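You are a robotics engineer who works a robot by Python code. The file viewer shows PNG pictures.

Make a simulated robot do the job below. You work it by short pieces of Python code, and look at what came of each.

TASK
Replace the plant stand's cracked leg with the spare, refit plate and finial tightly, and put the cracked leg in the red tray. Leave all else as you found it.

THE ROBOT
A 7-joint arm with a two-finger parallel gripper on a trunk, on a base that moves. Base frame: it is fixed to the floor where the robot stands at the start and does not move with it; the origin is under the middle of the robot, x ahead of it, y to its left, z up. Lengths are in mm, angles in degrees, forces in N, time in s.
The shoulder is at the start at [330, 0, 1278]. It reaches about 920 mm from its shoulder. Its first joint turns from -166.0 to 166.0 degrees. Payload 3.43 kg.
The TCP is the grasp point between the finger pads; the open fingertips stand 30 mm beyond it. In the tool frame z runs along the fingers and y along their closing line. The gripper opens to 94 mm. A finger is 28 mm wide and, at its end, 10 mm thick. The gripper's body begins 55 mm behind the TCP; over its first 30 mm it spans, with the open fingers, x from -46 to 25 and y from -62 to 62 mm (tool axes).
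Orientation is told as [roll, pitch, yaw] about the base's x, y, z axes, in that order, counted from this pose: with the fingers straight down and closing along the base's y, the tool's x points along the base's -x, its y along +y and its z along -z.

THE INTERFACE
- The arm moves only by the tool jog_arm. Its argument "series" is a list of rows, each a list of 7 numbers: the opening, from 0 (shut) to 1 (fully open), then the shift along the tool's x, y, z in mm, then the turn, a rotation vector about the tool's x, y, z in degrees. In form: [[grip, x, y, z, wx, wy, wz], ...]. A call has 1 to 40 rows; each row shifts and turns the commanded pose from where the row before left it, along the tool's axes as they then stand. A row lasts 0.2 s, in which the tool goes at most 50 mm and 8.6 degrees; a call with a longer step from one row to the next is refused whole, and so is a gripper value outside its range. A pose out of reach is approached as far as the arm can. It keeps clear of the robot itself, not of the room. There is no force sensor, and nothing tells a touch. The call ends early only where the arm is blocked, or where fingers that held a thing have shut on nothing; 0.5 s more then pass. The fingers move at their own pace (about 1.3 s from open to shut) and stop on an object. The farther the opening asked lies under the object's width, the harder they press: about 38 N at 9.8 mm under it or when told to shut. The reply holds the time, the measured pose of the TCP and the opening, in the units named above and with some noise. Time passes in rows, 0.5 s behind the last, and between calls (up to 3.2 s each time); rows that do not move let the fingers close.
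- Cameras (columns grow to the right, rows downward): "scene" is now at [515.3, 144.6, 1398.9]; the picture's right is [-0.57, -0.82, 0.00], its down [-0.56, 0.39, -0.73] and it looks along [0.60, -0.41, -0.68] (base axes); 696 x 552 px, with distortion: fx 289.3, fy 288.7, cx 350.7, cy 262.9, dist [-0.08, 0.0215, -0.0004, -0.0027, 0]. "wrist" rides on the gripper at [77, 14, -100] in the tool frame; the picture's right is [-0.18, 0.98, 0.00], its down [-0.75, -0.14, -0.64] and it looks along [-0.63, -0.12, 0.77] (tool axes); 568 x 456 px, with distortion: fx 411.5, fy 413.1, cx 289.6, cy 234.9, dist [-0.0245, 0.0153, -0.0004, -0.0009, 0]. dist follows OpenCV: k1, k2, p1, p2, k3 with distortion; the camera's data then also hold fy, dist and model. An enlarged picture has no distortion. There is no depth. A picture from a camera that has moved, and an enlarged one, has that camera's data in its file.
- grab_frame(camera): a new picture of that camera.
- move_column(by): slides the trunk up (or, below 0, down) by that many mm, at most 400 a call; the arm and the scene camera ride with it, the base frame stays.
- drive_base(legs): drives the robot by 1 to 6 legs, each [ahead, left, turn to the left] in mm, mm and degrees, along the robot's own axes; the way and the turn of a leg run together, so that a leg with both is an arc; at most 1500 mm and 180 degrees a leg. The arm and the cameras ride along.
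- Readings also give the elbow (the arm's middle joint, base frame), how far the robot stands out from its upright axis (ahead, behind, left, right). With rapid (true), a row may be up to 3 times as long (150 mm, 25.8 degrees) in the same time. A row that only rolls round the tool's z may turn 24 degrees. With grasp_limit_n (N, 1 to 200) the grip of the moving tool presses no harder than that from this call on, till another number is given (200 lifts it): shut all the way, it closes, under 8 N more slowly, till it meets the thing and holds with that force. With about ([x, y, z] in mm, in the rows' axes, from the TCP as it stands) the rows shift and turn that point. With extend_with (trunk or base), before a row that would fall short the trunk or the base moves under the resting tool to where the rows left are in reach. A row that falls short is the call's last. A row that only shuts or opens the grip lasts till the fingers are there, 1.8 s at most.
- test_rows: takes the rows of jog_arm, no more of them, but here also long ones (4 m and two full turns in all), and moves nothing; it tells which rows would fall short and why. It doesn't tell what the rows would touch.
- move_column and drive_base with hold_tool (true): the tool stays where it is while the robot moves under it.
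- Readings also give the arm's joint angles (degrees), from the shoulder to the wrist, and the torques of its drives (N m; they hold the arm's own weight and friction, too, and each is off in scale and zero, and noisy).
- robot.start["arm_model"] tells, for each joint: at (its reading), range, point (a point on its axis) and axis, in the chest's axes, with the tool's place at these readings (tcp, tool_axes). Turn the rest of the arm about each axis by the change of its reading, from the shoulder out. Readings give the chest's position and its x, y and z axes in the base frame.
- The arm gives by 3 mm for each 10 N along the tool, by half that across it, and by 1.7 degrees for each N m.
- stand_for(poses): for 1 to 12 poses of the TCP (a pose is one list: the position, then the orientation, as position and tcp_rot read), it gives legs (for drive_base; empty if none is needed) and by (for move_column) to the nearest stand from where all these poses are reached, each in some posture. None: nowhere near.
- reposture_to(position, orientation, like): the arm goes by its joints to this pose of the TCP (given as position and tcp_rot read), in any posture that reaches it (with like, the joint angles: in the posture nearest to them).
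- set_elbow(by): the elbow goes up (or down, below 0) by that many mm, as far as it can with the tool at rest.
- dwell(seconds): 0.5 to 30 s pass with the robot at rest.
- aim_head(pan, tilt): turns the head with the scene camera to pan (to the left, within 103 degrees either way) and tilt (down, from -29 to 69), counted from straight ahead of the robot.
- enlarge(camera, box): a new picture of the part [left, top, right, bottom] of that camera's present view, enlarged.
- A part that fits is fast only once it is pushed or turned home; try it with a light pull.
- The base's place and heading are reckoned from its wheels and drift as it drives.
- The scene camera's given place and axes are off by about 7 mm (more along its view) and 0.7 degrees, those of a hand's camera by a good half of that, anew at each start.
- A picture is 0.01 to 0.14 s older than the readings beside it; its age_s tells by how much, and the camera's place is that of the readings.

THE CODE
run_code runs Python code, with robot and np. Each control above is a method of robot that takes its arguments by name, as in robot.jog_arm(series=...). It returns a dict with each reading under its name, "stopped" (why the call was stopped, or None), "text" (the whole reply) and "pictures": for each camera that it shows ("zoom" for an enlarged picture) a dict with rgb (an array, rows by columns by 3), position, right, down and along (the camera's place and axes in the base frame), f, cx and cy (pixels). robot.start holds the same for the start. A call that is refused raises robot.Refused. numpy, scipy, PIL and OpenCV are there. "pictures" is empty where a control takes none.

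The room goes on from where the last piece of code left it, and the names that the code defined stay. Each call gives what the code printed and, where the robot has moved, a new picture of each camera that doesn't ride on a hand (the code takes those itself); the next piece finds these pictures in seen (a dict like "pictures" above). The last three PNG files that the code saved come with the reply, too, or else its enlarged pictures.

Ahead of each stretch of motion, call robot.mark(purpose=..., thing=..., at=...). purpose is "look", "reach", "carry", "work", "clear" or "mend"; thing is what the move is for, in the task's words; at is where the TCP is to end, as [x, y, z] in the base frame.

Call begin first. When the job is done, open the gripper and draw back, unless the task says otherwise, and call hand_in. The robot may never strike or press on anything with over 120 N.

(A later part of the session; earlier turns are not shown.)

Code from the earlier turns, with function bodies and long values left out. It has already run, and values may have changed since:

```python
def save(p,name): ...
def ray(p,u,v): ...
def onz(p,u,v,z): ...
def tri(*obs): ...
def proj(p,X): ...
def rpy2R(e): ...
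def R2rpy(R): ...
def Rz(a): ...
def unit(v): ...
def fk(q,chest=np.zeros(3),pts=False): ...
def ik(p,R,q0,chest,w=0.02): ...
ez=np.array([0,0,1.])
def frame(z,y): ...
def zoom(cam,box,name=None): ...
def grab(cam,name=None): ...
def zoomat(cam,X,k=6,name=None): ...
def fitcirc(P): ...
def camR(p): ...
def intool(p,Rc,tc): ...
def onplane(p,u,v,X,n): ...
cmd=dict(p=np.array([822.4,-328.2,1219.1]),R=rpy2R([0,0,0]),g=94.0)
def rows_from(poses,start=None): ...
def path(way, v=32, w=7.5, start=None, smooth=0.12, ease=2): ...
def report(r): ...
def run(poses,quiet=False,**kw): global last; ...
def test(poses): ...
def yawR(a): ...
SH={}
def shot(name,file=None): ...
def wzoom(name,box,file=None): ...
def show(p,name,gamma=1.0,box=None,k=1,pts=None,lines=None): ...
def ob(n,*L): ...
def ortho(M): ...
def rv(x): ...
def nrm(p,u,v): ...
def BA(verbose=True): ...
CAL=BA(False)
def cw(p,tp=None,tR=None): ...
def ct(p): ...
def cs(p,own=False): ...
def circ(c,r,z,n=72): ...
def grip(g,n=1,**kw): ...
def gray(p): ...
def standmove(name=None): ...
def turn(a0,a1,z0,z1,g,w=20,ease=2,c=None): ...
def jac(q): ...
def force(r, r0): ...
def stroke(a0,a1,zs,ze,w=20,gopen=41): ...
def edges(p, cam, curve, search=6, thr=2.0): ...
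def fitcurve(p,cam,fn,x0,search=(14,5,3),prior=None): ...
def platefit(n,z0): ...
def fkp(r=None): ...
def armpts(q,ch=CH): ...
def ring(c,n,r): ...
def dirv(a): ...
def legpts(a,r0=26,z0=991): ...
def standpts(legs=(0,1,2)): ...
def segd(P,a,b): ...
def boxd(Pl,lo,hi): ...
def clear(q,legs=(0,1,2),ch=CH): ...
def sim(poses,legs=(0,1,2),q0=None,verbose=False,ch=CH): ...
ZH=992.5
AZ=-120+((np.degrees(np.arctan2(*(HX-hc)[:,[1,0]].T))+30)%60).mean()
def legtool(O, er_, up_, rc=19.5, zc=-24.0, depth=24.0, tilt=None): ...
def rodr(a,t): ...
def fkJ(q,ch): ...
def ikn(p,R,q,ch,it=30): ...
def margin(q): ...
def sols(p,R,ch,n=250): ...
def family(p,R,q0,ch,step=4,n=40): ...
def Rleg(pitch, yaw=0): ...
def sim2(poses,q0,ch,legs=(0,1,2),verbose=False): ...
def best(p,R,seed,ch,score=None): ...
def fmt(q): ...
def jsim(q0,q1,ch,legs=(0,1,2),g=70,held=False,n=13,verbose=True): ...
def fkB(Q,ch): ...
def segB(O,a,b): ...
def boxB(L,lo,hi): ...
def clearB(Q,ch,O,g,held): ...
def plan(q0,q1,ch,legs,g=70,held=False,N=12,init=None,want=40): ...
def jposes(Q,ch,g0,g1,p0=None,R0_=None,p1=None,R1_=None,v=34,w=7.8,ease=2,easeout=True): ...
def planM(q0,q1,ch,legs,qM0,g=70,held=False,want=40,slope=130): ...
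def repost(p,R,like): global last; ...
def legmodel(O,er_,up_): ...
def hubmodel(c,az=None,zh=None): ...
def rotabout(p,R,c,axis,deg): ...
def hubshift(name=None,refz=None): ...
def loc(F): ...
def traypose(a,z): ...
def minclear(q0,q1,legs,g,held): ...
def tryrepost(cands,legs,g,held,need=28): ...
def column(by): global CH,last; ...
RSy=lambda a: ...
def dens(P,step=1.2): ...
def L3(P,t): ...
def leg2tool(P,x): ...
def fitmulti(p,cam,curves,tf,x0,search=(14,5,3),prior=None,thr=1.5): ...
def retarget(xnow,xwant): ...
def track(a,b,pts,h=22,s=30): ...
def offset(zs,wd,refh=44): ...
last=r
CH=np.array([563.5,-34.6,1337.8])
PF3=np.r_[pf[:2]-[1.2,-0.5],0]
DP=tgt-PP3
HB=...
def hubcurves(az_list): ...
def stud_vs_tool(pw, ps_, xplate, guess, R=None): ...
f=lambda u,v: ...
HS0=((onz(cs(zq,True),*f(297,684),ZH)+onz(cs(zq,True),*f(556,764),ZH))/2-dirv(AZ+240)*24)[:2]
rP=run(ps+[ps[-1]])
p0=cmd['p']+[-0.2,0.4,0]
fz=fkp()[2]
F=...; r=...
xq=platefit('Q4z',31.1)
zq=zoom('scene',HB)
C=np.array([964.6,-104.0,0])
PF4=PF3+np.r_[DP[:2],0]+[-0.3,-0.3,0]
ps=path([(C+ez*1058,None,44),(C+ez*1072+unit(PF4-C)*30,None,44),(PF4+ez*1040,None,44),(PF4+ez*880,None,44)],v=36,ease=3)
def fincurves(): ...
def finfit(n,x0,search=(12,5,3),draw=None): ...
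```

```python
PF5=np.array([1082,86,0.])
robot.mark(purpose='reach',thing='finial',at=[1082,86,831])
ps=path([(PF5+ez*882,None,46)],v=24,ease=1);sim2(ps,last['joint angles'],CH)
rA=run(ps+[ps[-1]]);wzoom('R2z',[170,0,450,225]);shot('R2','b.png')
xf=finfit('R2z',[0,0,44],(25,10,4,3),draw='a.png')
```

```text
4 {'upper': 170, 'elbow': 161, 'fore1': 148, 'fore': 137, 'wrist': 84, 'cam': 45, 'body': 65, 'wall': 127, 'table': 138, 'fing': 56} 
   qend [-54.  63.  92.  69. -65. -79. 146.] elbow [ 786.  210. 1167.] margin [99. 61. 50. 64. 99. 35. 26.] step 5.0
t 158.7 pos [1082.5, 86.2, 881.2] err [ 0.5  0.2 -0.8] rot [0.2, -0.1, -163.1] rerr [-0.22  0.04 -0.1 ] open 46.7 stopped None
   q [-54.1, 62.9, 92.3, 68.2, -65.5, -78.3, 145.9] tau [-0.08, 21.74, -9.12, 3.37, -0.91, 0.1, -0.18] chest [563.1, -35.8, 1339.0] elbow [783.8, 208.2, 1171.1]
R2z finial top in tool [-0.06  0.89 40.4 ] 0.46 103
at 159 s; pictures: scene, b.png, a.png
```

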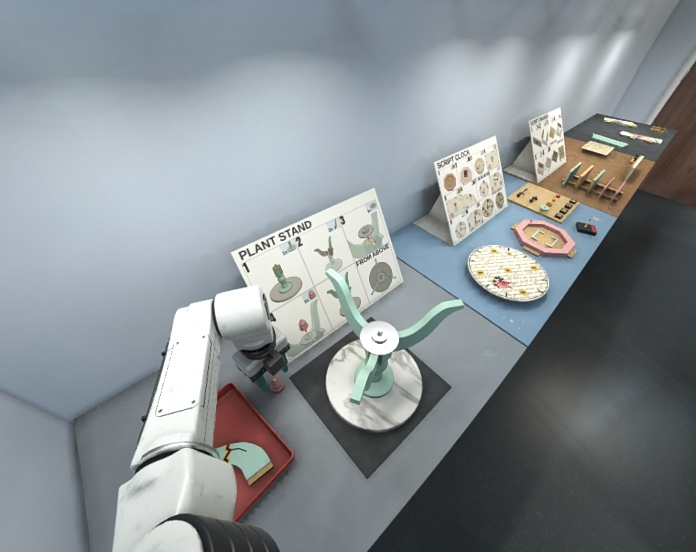

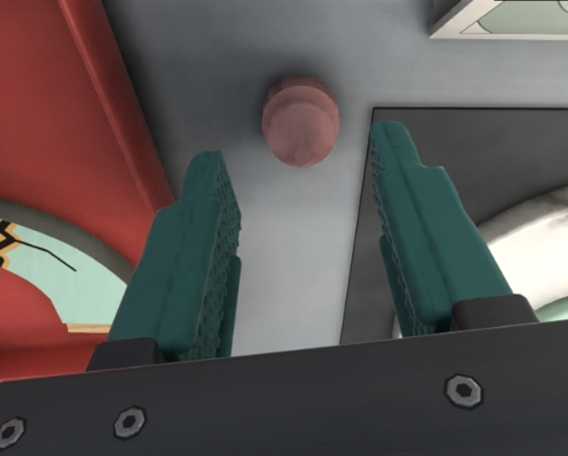

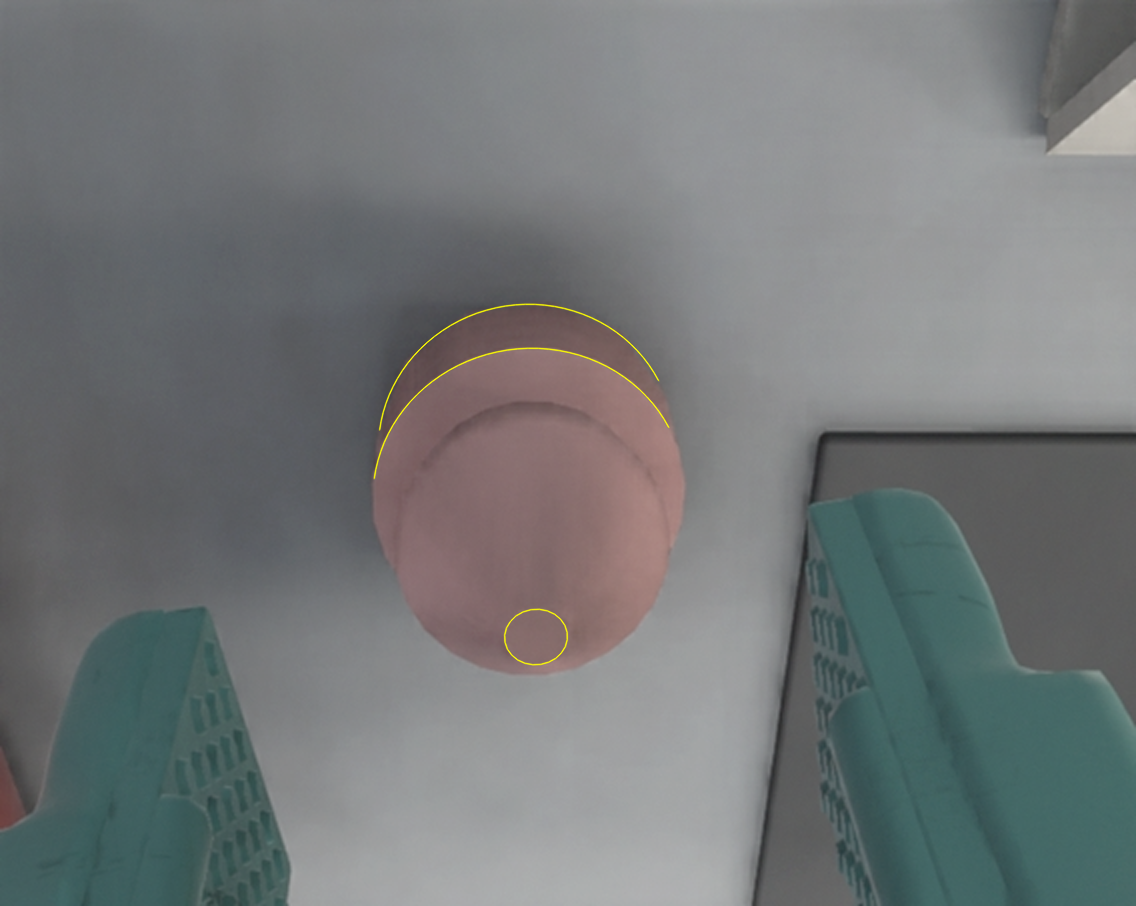

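```python
off=cmd['R']@[-0.9,0.8,0];tgt=np.r_[(cmd['p']+off)[:2],831.8]
ps=path([(tgt+ez*25,None,43),(tgt,None,41)],v=14,ease=2);r=run(ps+[ps[-1]]);print(force(r,rA))
wzoom('R3z',[170,40,450,265]);xf=finfit('R3z',[0,0,-7.5],(12,5,3),draw='a.png');finfit('Ez',[0,0,-7.5],(12,5,3));show(SH['Ez'],'b.png',0.7,k=2)
```

```text
t 160.3 pos [1082.9, 84.7, 832.7] err [ 1.53 -0.27  0.9 ] rot [0.3, -0.2, -163.1] rerr [-0.35  0.1  -0.1 ] open 40.7 stopped None
   q [-51.8, 58.9, 92.4, 61.0, -63.5, -73.7, 149.5] tau [0.33, 19.73, -8.41, 2.7, -0.82, 0.23, -0.05] chest [562.9, -35.8, 1339.2] elbow [784.7, 190.3, 1144.5]
[ 0.8  -0.35 -4.27 -0.12  0.06 -0.1 ]
R3z finial top in tool [-0.71  0.58 -7.54] 0.45 105
Ez finial top in tool [ 1.11  0.02 -8.15] 0.57 103
at 160 s; pictures: scene, a.png, b.png
```

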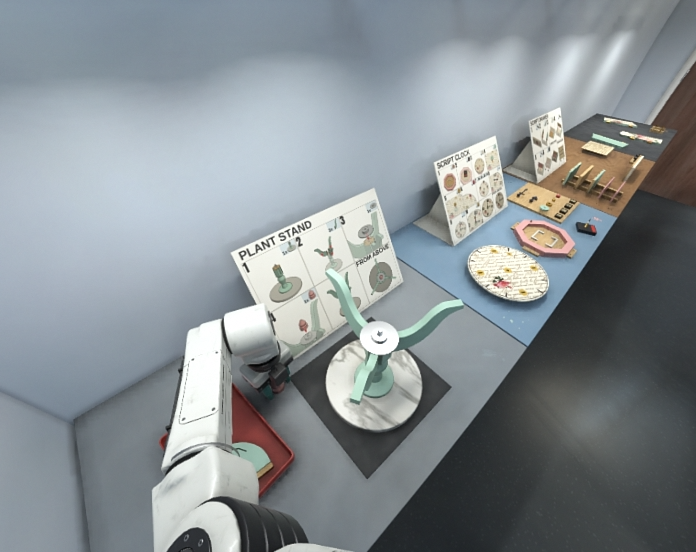

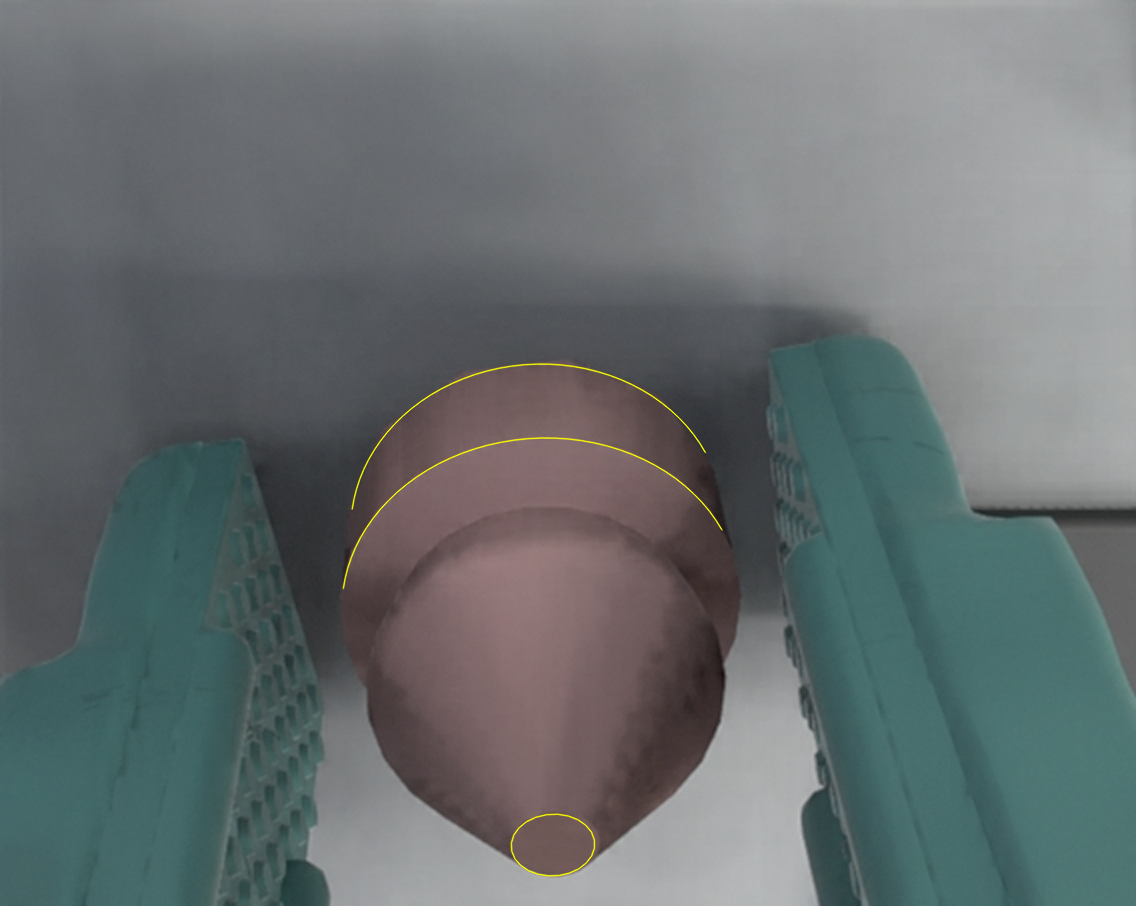

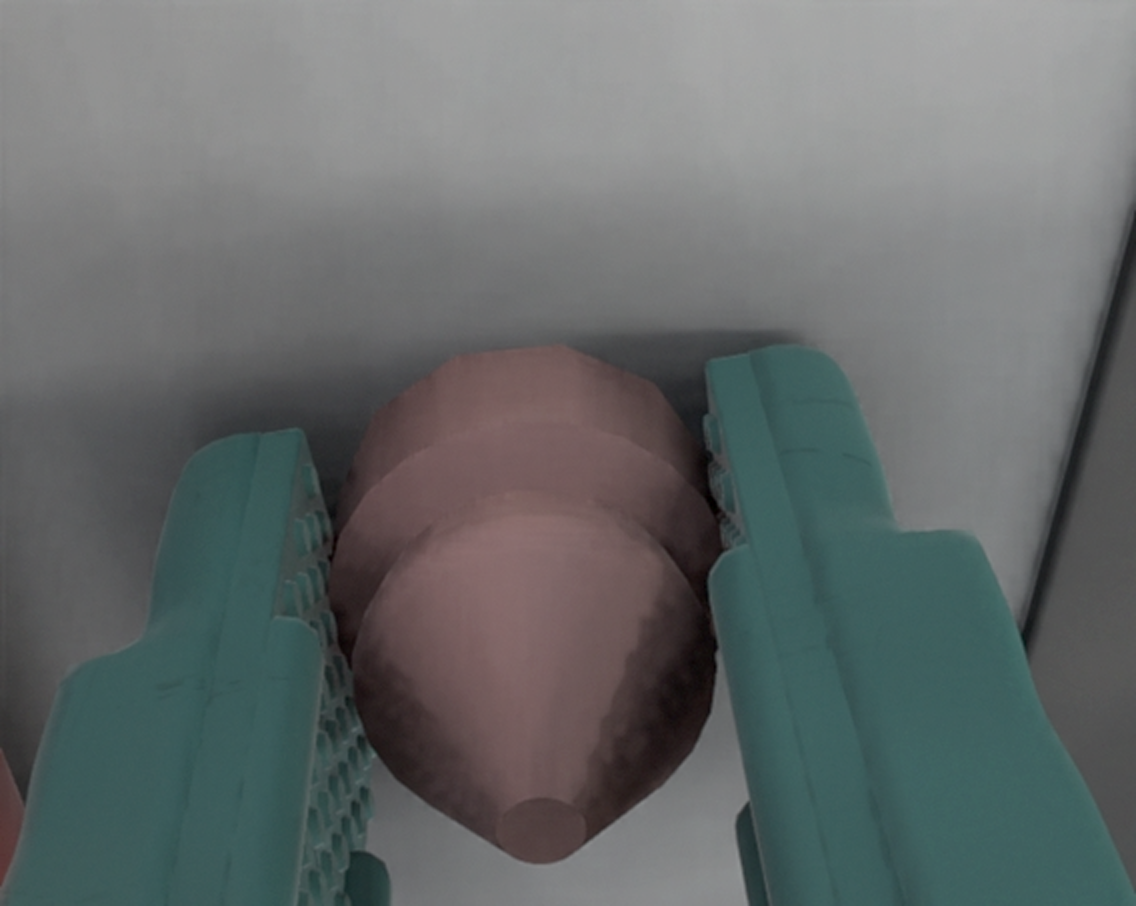

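```python
tgt=cmd['p']+cmd['R']@[-1.0,0.45,0]
r=run([(tgt,cmd['R'],38),(tgt,cmd['R'],38),(tgt,cmd['R'],0)]);wzoom('R4z',[170,40,450,265]);xf=finfit('R4z',[0,0,-7.5],(12,5,3),draw='c.png')
way=[(tgt+ez*40,yawR(200),0),(tgt+ez*130,yawR(270),0),(tgt*[1,1,0]+ez*1040,yawR(335),0),(C+ez*1080+unit(PF5-C)*25,yawR(440),0),(C+ez*1075,yawR(460),0)]
ps=path(way,v=30,w=8.4,ease=1);q=sim2([(a,b,32) for a,b,c in ps],last['joint angles'],CH);test(ps+path([(C+ez*1040,None,0)],start=ps[-1]))
```

```text
t 161.7 pos [1080.4, 84.0, 831.5] err [-0.15 -0.25 -0.3 ] rot [0.2, 0.2, -163.1] rerr [-0.13 -0.25 -0.1 ] open 30.9 stopped None
   q [-52.2, 58.8, 92.7, 62.0, -62.9, -73.5, 148.7] tau [0.26, 22.14, -9.06, 3.45, -0.95, 0.01, -0.1] chest [563.1, -35.8, 1339.0] elbow [786.3, 192.4, 1144.2]
R4z finial top in tool [ 0.82 -0.04 -8.35] 0.57 104
   34 {'upper': 40, 'elbow': 30, 'fore1': 0, 'fore': 8, 'wrist': 67, 'cam': 33, 'body': 46, 'wall': 147, 'table': 104, 'fing': 17} 
   qend [ -33.   39.   47.  114.  -41. -135. -138.] elbow [ 790.   82. 1066.] margin [108.  62.  54.  33. 100. -20.  23.] step 10.0
37 rows: every row is in reach
at 162 s; pictures: scene, c.png
```

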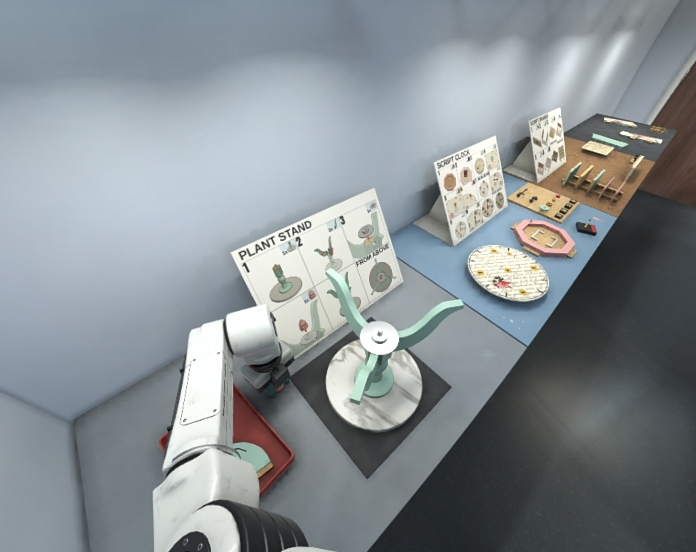

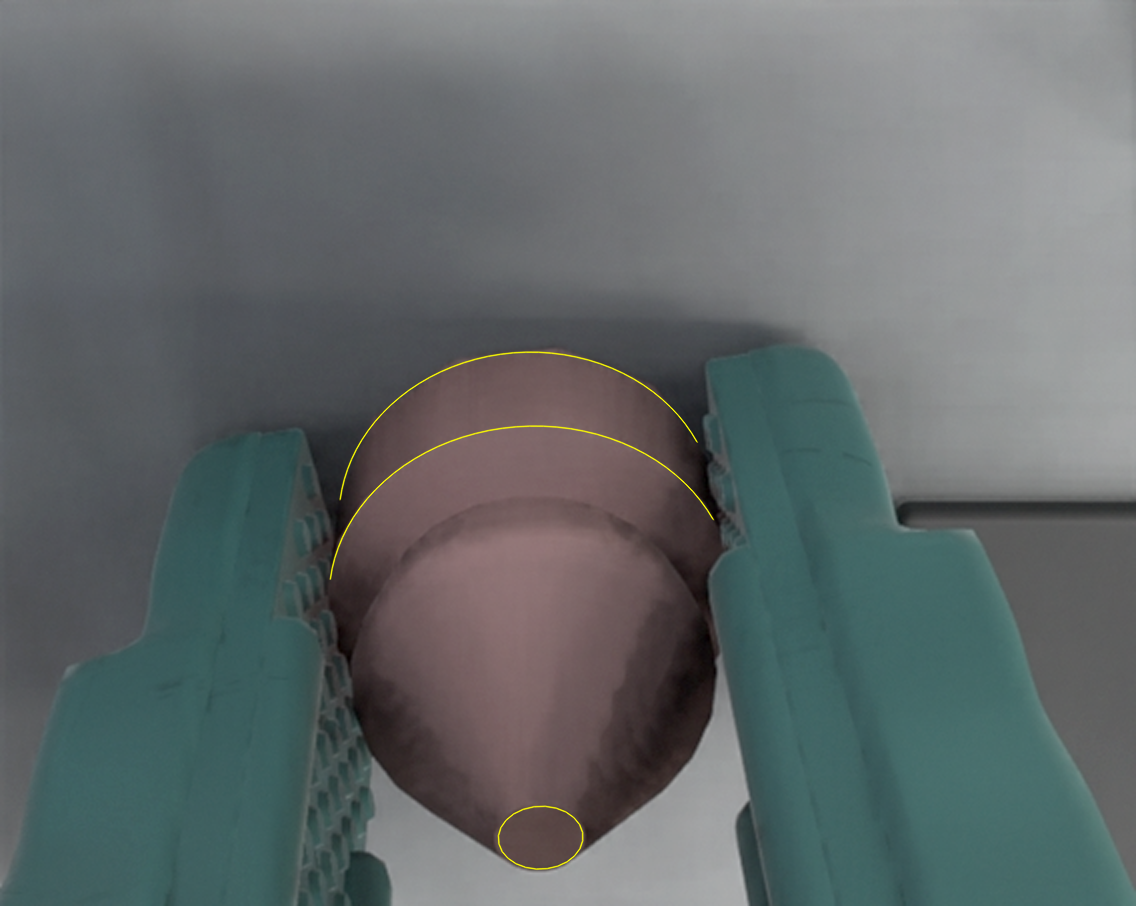

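```python
q=np.array(last['joint angles'],float);worst=[]
for p,R,g in ps[::3]+ps[-1:]:
    q,ok=ikn(p,R,q,CH);Fm=[x for x in family(p,R,q,CH,4,20) if x[5]>=-115 and x[1]>=q[1]-0.5 and x[1]<95]
    w=min(Fm,key=lambda x:x[1]);d,J=clear(w,ch=CH);worst.append(min(d[k] for k in ('upper','elbow','fore1','fore')));print(p.round(0),w.round(0),J[3].round(0),round(worst[-1]))
if min(worst)>25:
    robot.mark(purpose='carry',thing='finial',at=[float(C[0]),float(C[1]),1044])
    rF=run(ps+[(C+ez*1070,ps[-1][1],0),(C+ez*1068,ps[-1][1],0),(C+ez*1068,ps[-1][1],0)]);YAW=460
    def platefit2(n,z0,box=[170,0,450,225]):
        p=wzoom(n,box);x,e,k=fitcurve(p,ct(p),lambda x:circ(x,36.0,x[2],120),[0,0,z0],(18,8,4,3));print(n,'plate in tool',x,round(e,2),k);return x
    x=platefit2('V0z',73);show(SH['V0z'],'a.png',0.7,k=2,lines=[proj(ct(SH['V0z']),c) for c in (circ(x,36,x[2]),circ(x,15,x[2]-10),circ(x,4.3,x[2]-10))])
    zq=zoom('scene',HB);show(zq,'b.png',0.8,box=[180,90,520,390],k=3)
```

```text
[1081.   84.  846.] [-53.  60.  93.  64. -63. -75. 146.] [ 786.  198. 1151.] 126
[1081.   84.  894.] [-55.  62.  90.  71. -63. -82. 125.] [ 782.  212. 1165.] 145
[1081.   84.  926.] [-56.  62.  86.  74. -62. -86.  99.] [ 780.  217. 1169.] 153
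[1081.   84.  958.] [-56.  63.  82.  77. -62. -91.  74.] [ 779.  220. 1172.] 161
[1081.   84.  988.] [-56.  63.  77.  80. -61. -96.  50.] [ 780.  221. 1175.] 168
[1081.   84. 1017.] [ -55.   63.   73.   82.  -60. -101.   25.] [ 782.  221. 1177.] 172
[1075.   74. 1042.] [ -55.   62.   68.   85.  -58. -106.   -1.] [ 784.  217. 1173.] 168
[1051.   36. 1052.] [ -53.   58.   66.   93.  -56. -112.  -31.] [ 784.  202. 1152.] 141
[1027.   -3. 1061.] [ -51.   57.   66.   99.  -57. -115.  -63.] [ 788.  193. 1146.] 123
[1002.  -43. 1070.] [ -50.   59.   70.  105.  -62. -114.  -98.] [ 799.  190. 1156.] 116
[ 979.  -81. 1078.] [ -47.   61.   73.  109.  -66. -113. -132.] [ 814.  182. 1167.] 110
[ 965. -104. 1075.] [ -45.   60.   73.  111.  -65. -114. -156.] [ 820.  168. 1159.] 94
[ 965. -104. 1075.] [ -45.   60.   73.  111.  -65. -114. -156.] [ 820.  168. 1159.] 94
t 169.2 pos [967.3, -104.6, 1068.5] err [ 2.7 -0.6  0.5] rot [0.0, 0.3, 99.9] rerr [-0.3  -0.05 -0.1 ] open 30.9 stopped None
   q [-46.4, 70.3, 84.2, 109.8, -73.1, -101.6, -160.5] tau [0.17, 17.83, -10.4, 2.21, -0.99, 0.09, -0.03] chest [563.1, -35.9, 1339.2] elbow [832.6, 190.7, 1217.9]
V0z plate in tool [-1.75  0.56 74.12] 0.49 87
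at 169 s; pictures: scene, a.png, b.png
```

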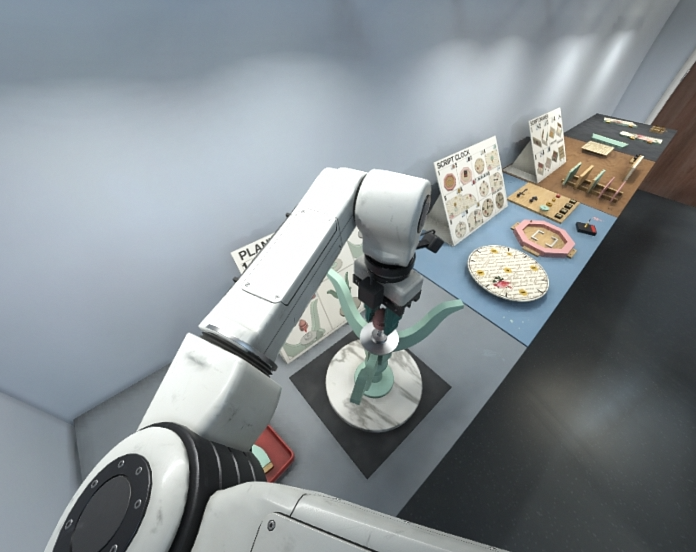

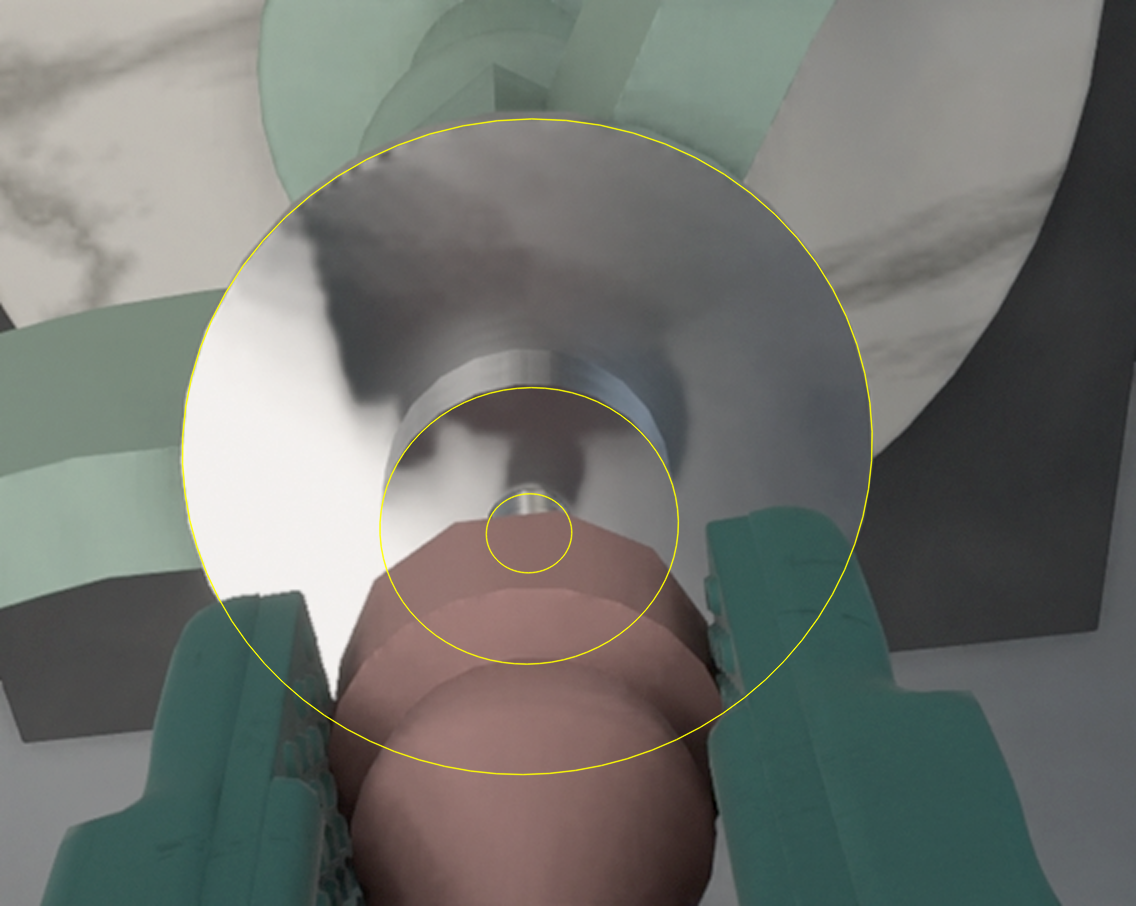

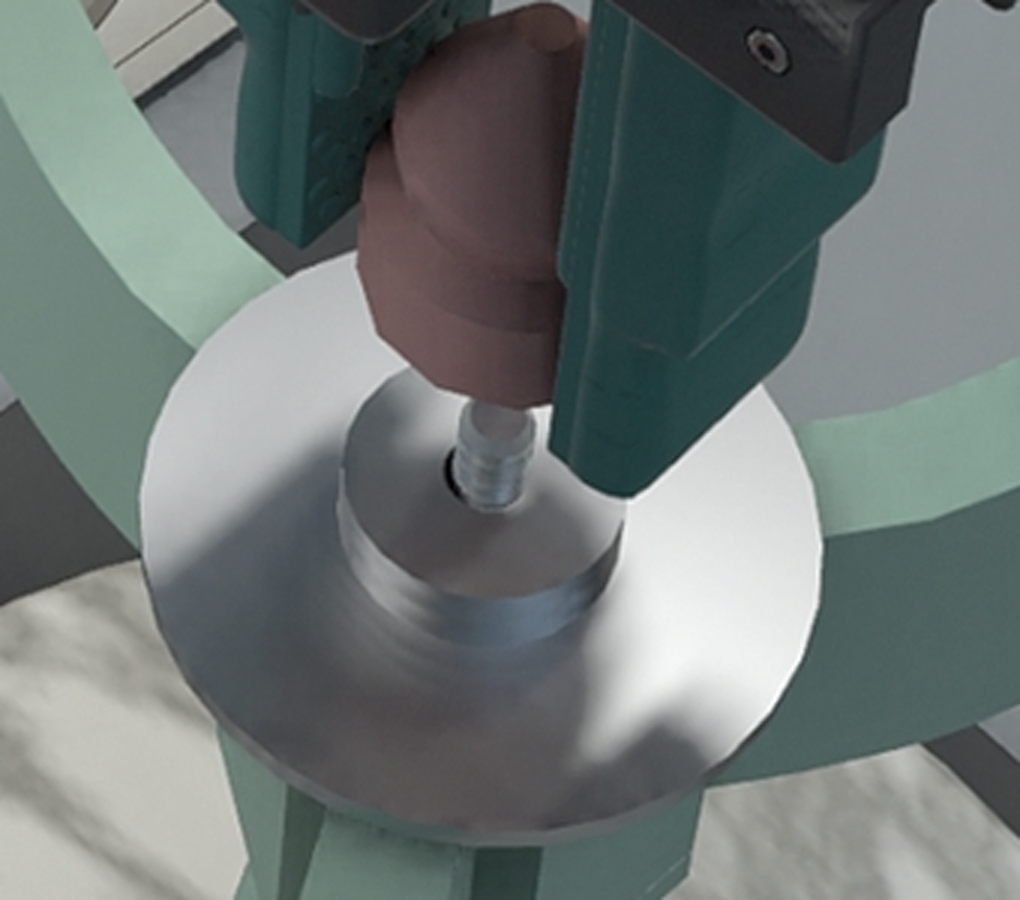

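```python
SP=np.array([-0.13,-0.75,0]);FT=np.array([0,0,-7.3])
def both(x,zq):
    cam2=cs(zq,True);R=cmd['R']
    pc,e,k=fitcurve(zq,cam2,lambda y:circ(y,36.0,ZH+3,120),HS0-SP[:2],(6,3,2));pc=np.r_[pc,ZH+3]
    o1=R@x;g=pc-o1+R@FT
    fc,e2,k2=fitcurve(zq,cam2,lambda y:circ(y,2.8,g[2],30),g[:2],(6,3,2));fc=np.r_[fc,g[2]]
    o2=pc-fc+R@FT;d1=unit(o1-R@CAL['tc']);d2=unit(fc-cam2['position']);A=np.zeros((3,3));b=np.zeros(3)
    for o,d in ((o1,d1),(o2,d2)): M=np.eye(3)-np.outer(d,d);A+=M;b+=M@o
    X=np.linalg.solve(A,b);print('stud from tcp: wrist',o1+SP,'scene',o2+SP,round(e2,2),k2,'both',X+SP)
    show(zq,'b.png',0.7,box=[180,90,520,390],k=3,lines=[proj(cam2,circ(fc,2.8,fc[2])),proj(cam2,circ(pc,36,pc[2]))]);return X+SP
X=both(x,zq)
tgt=cmd['p']+np.r_[X[:2]*0.8,X[2]+53];ps=path([(tgt,None,0)],v=8,ease=1);rF=run(ps+[ps[-1]])
x=platefit2('V1z',53,[170,20,450,245]);zq=zoom('scene',HB);X=both(x,zq)
show(SH['V1z'],'a.png',0.7,k=2,lines=[proj(ct(SH['V1z']),c) for c in (circ(x,36,x[2]),circ(x,15,x[2]-10))])
```

```text
stud from tcp: wrist [ -0.99   0.88 -74.12] scene [ -1.24   1.25 -74.12] 0.48 30 both [ -1.02   1.04 -74.49]
t 170.3 pos [964.6, -102.6, 1046.9] err [0.81 0.56 0.39] rot [-0.1, 0.1, 99.8] rerr [-0.08 -0.12 -0.2 ] open 30.9 stopped None
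   q [-47.2, 68.4, 86.2, 109.5, -70.7, -100.3, -159.5] tau [0.05, 17.46, -10.04, 2.69, -0.98, 0.05, -0.05] chest [563.1, -35.8, 1339.2] elbow [827.3, 191.4, 1206.1]
V1z plate in tool [-0.59 -0.81 51.98] 0.28 83
stud from tcp: wrist [  0.56  -0.03 -51.98] scene [  0.14   0.47 -51.98] 0.32 27 both [  0.49   0.21 -52.51]
at 170 s; pictures: scene, b.png, a.png
```

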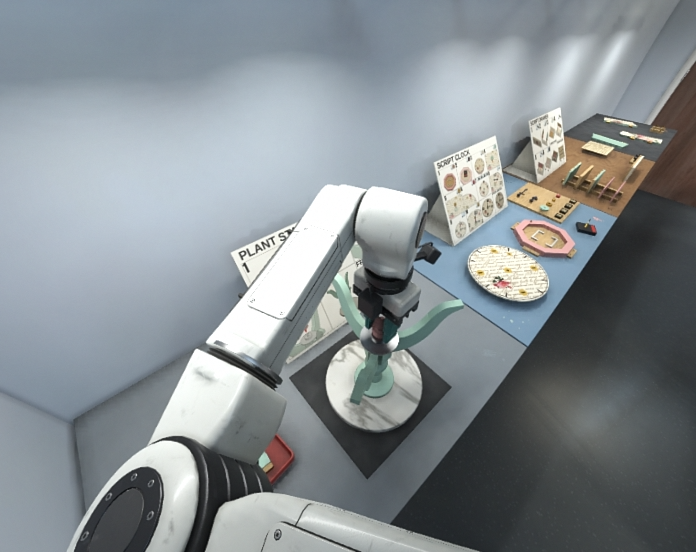

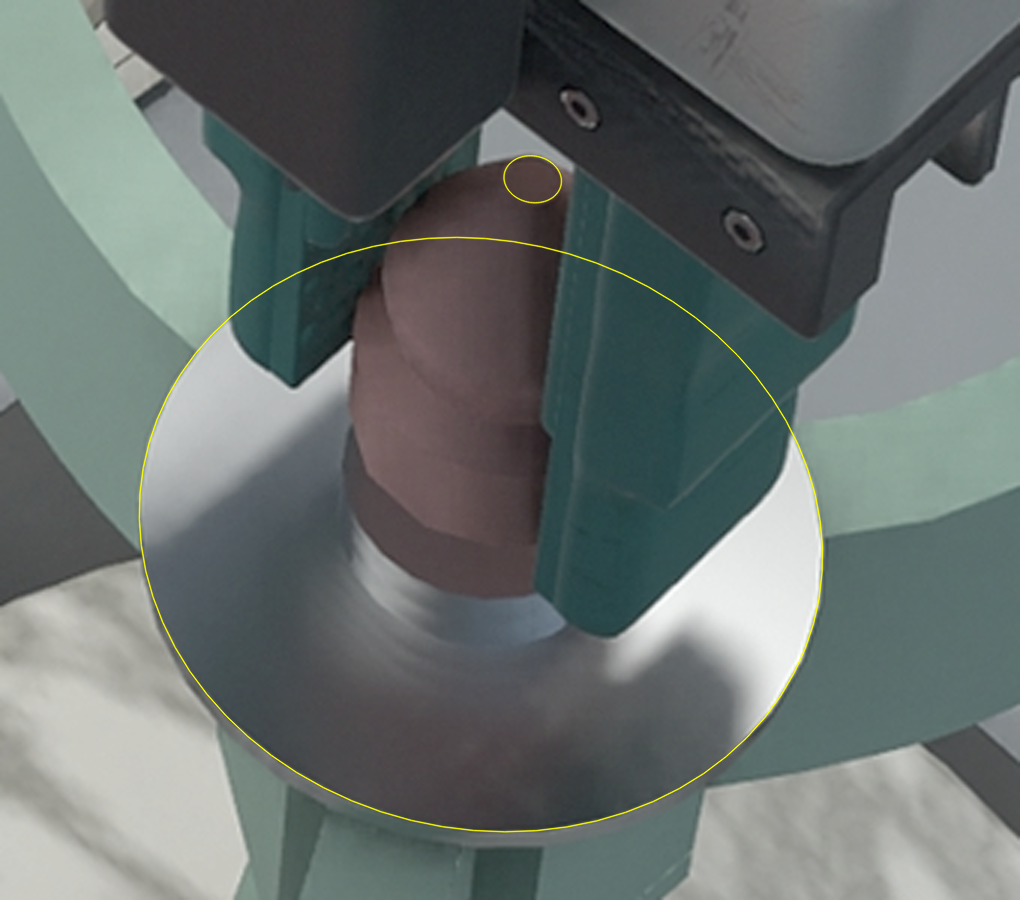

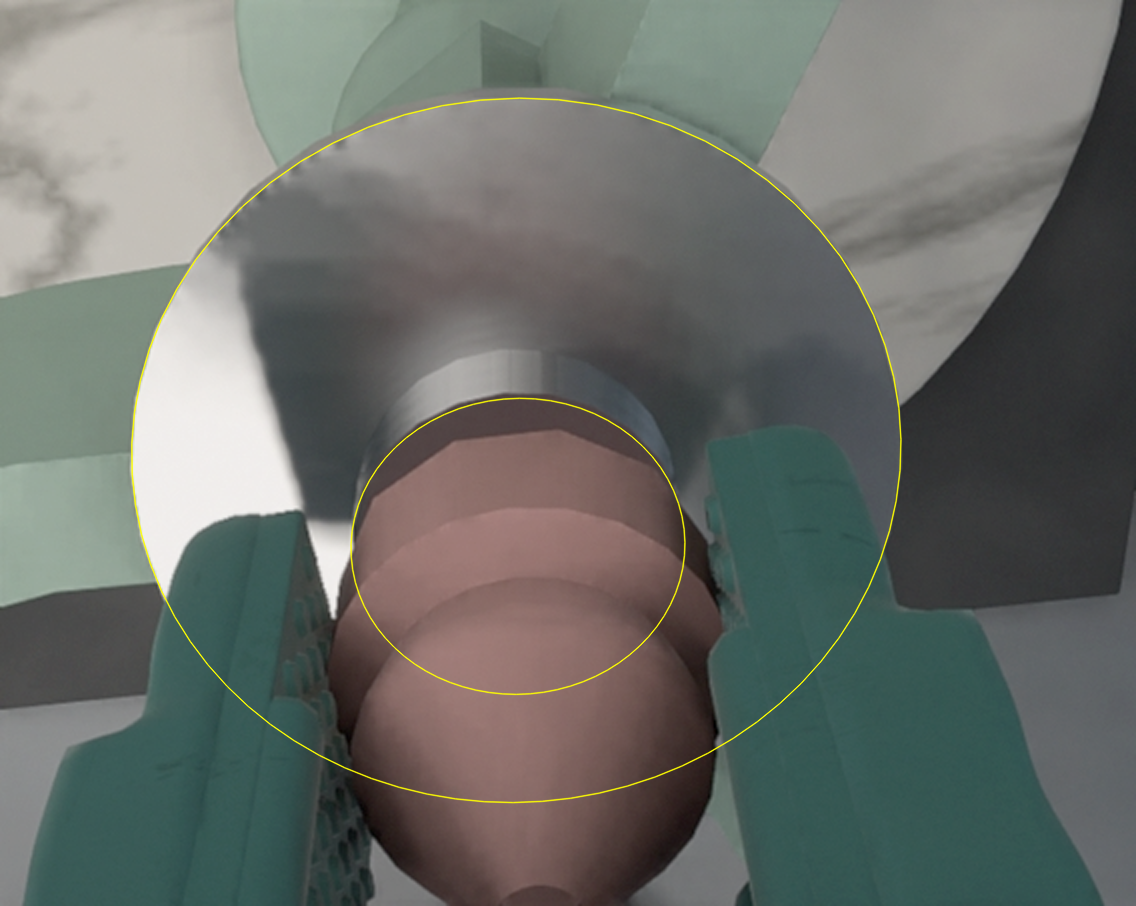

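```python
C=np.r_[cmd['p'][:2]+[0.35,0.1],0];z0=cmd['p'][2]
robot.mark(purpose='work',thing='finial',at=[float(C[0]),float(C[1]),1036])
REF2=zoom('scene',[310,255,480,440]);cam=cs(REF2,True)
TP=proj(cam,[C+dirv(AZ)*147+ez*1060,C+dirv(AZ+240)*148+ez*1058,[900,-40,820],CAL['X']['matR']])
def standmove(name=None):
    z=zoom('scene',[310,255,480,440],name);t=track(REF2,z,TP);print('stand shift px (spare tip, near tip, marble, mat):',t.round(1).tolist());return np.abs(t[:2,:2]-t[3,:2]).max()
r=run([(C+ez*(z0-d),cmd['R'],0) for d in (1,2.5,4.2)]);F=force(r,rF);print(F);x=platefit2('V2z',48.5,[170,30,450,255])
while F[2]>-3.5 and cmd['p'][2]>z0-8:
    r=run([(cmd['p']-ez*1.3,cmd['R'],0)]);F=force(r,rF);print(F);x=platefit2('V2z',x[2]-.5,[170,30,450,255])
standmove();finfit('V2z',[0.8,0,-8.3],(6,3));show(SH['V2z'],'a.png',0.7,k=2);zq=zoom('scene',HB);X=both(x,zq)
```

```text
t 171.2 pos [965.0, -103.4, 1043.5] err [ 0.86 -0.34  1.19] rot [-0.1, 0.1, 99.8] rerr [-0.08 -0.12 -0.2 ] open 30.9 stopped None
   q [-47.3, 68.1, 86.5, 109.3, -70.3, -100.1, -159.4] tau [-0.3, 17.42, -10.32, 2.15, -1.04, 0.08, -0.07] chest [563.1, -35.8, 1339.2] elbow [825.5, 192.1, 1204.4]
[ 0.77  0.44  0.16 -0.11  0.14  0.03]
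V2z plate in tool [-0.85 -0.73 48.59] 0.31 85
t 171.7 pos [964.4, -104.0, 1042.1] err [ 0.26 -0.94  1.09] rot [0.0, 0.1, 99.8] rerr [-0.1  -0.02 -0.2 ] open 30.9 stopped None
   q [-47.3, 67.9, 86.6, 109.2, -70.1, -100.0, -159.3] tau [-0.17, 17.29, -10.51, 2.24, -0.95, 0.06, -0.15] chest [563.1, -35.9, 1339.2] elbow [825.8, 190.4, 1200.8]
[ 0.73  0.19  0.33 -0.04  0.1   0.1 ]
V2z plate in tool [-0.83 -0.52 47.13] 0.46 87
t 172.1 pos [966.3, -103.4, 1040.4] err [ 2.16 -0.34  0.69] rot [-0.2, 0.2, 99.8] rerr [-0.16 -0.23 -0.2 ] open 30.9 stopped None
   q [-47.5, 67.9, 86.7, 109.4, -69.9, -99.8, -159.3] tau [0.05, 16.95, -8.94, 2.41, -1.06, -0.55, -0.05] chest [563.2, -36.0, 1339.2] elbow [821.2, 191.5, 1201.3]
[-1.75  1.24 -1.93  0.13  0.08 -0.  ]
V2z plate in tool [-0.5  -0.41 46.32] 0.47 89
t 172.5 pos [966.3, -103.4, 1040.4] err [ 2.16 -0.34  1.99] rot [-0.1, 0.1, 99.8] rerr [-0.08 -0.12 -0.2 ] open 30.9 stopped None
   q [-47.4, 67.8, 86.7, 109.2, -69.9, -99.9, -159.2] tau [0.31, 15.33, -7.7, 1.59, -0.48, -0.06, 0.04] chest [563.1, -34.9, 1339.9] elbow [826.4, 189.8, 1203.5]
[ 0.28  0.01 -8.03  0.05  0.1  -0.08]
V2z plate in tool [-0.49 -0.43 46.35] 0.39 92
stand shift px (spare tip, near tip, marble, mat): [[-0.3, 0.1, 1.0], [-0.2, -0.0, 1.0], [-0.1, 0.1, 1.0], [-0.2, -0.0, 1.0]]
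V2z finial top in tool [ 0.64 -0.07 -7.78] 0.5 98
stud from tcp: wrist [  0.21  -0.19 -46.35] scene [  0.05   0.15 -46.35] 0.45 30 both [  0.2   -0.02 -46.65]
at 173 s; pictures: scene, a.png, b.png
```

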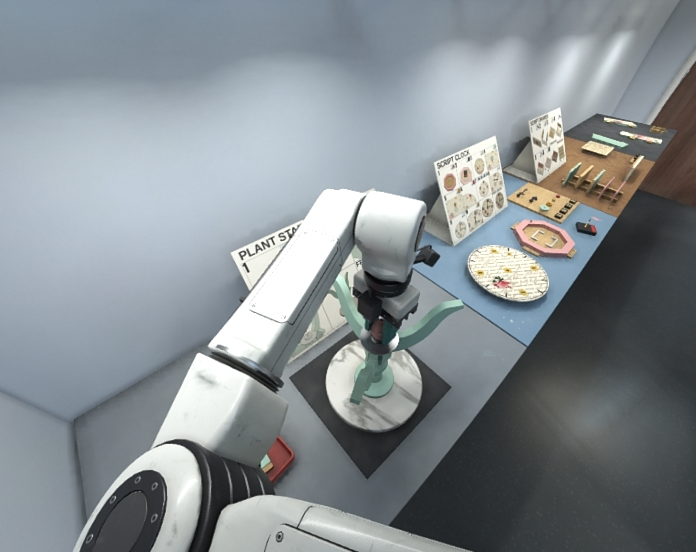

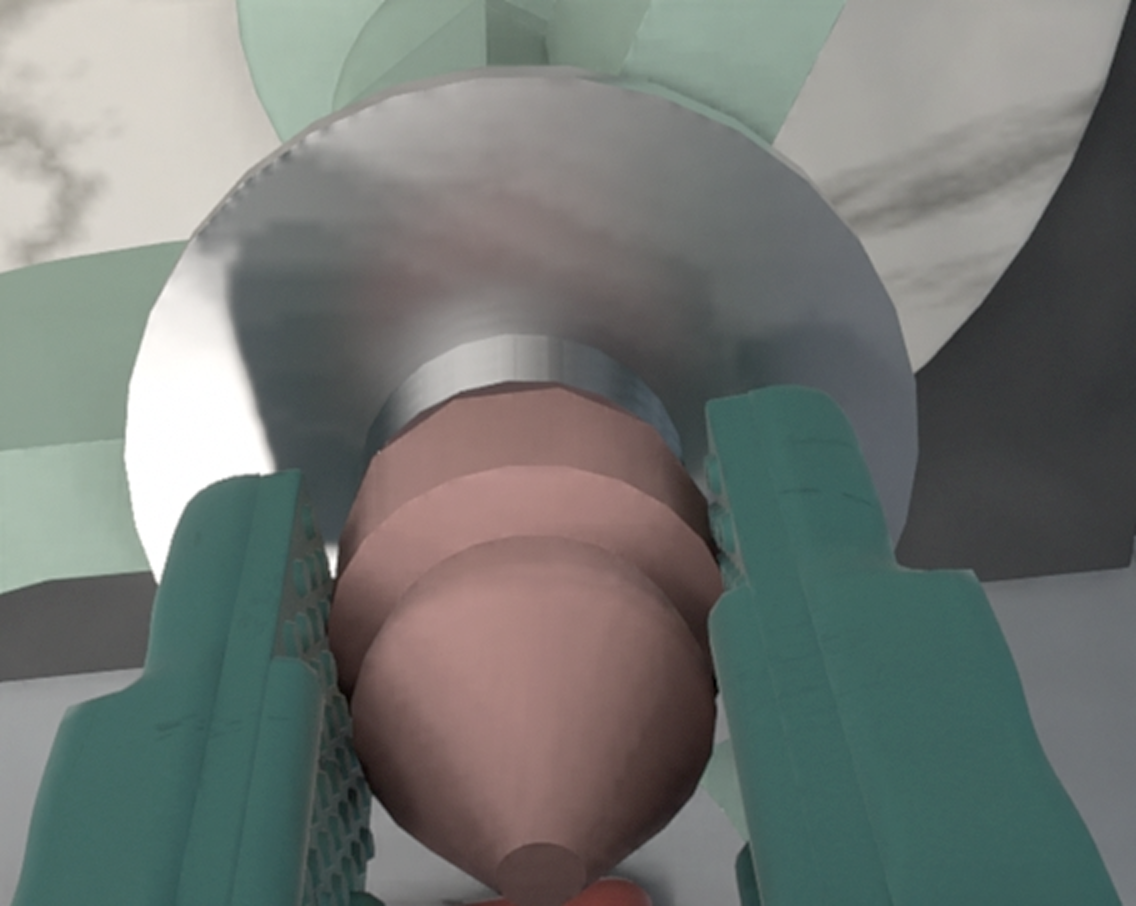

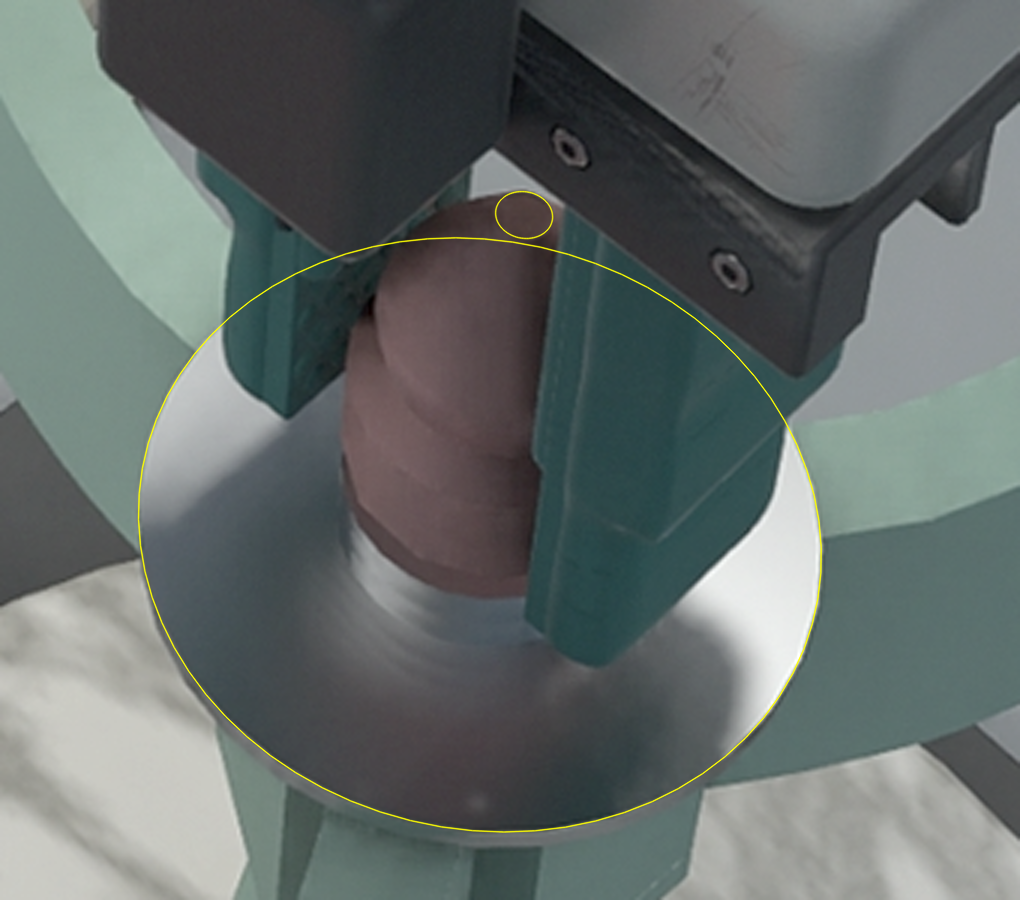

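```python
zc=cmd['p'][2]
r=run(turn(460,136,zc,zc-0.6,0,w=18));YAW=136;TOT=324;print(force(r,rF))
standmove();x=platefit('W1z',45.3);xf=finfit('W1z',[0.8,0,-8.3],(6,3));show(SH['W1z'],'a.png',0.7,k=2)
def finheight(name=None,guess=1047):
    zq=zoom('scene',HB);cam2=cs(zq,True)
    pc,e,k=fitcurve(zq,cam2,lambda y:circ(y,36.0,ZH+3,120),HS0-SP[:2],(6,3,2));ax=pc+SP[:2]
    y,e2,k2=fitcurve(zq,cam2,lambda y:circ(ax+y[1]*np.array([.72,.69]),2.8,y[0],30),[guess,0],(6,3,2));print('finial top above plate',round(y[0]-ZH-3,2),'side',round(y[1],2),round(e2,2),k2)
    if name: show(zq,name,0.7,box=[180,90,520,390],k=3,lines=[proj(cam2,circ(ax+y[1]*np.array([.72,.69]),2.8,y[0]))])
    return y[0]
hF=finheight('b.png',1048.3)
```

```text
t 176.9 pos [965.2, -103.7, 1039.9] err [ 1.06 -0.64  2.09] rot [0.1, -0.1, 135.9] rerr [-0.    0.14 -0.1 ] open 30.9 stopped None
   q [-44.2, 88.8, 104.1, 108.3, -84.5, -77.0, 159.2] tau [-0.09, 19.02, -10.14, 0.63, -0.72, 0.03, -0.08] chest [563.3, -34.8, 1340.1] elbow [851.2, 196.5, 1323.9]
[3.77 0.93 0.63 0.06 0.32 0.05]
stand shift px (spare tip, near tip, marble, mat): [[-0.2, 0.2, 1.0], [0.1, 0.1, 1.0], [0.0, 0.0, 1.0], [-0.1, 0.1, 1.0]]
W1z plate in tool [-0.15 -0.84 45.05] 0.26 88 fk [ 964.49 -103.91 1041.24]
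W1z finial top in tool [ 0.93  0.02 -8.7 ] 0.49 103
Traceback (most recent call last):
  File "code93", line 11, in <module>
    hF=finheight('b.png',1048.3)
  File "code93", line 8, in finheight
    y,e2,k2=fitcurve(zq,cam2,lambda y:circ(ax+y[1]*np.array([.72,.69]),2.8,y[0],30),[guess,0],(6,3,2));print('finial top above plate',round(y[0]-ZH-3,2),'side',round(y[1],2),round(e2,2),k2)
            ~~~~~~~~^^^^^^^^^^^^^^^^^^^^^^^^^^^^^^^^^^^^^^^^^^^^^^^^^^^^^^^^^^^^^^^^^^^^^^^^^^^^^^^^^^
  File "code25", line 19, in fitcurve
    r=least_squares(f,x,loss='cauchy',f_scale=.7);x=r.x
  File "code25", line 18, in <lambda>
    f=lambda y:np.r_[((proj(cam,fn(y))[I]-Q)*N).sum(1),[] if prior is None else (y-x0)/np.array(prior)]
                       ~~~~~~~~~~~~~~~~~~^~
ValueError: operands could not be broadcast together with shapes (0,2) (0,)
at 177 s; pictures: scene, a.png
```

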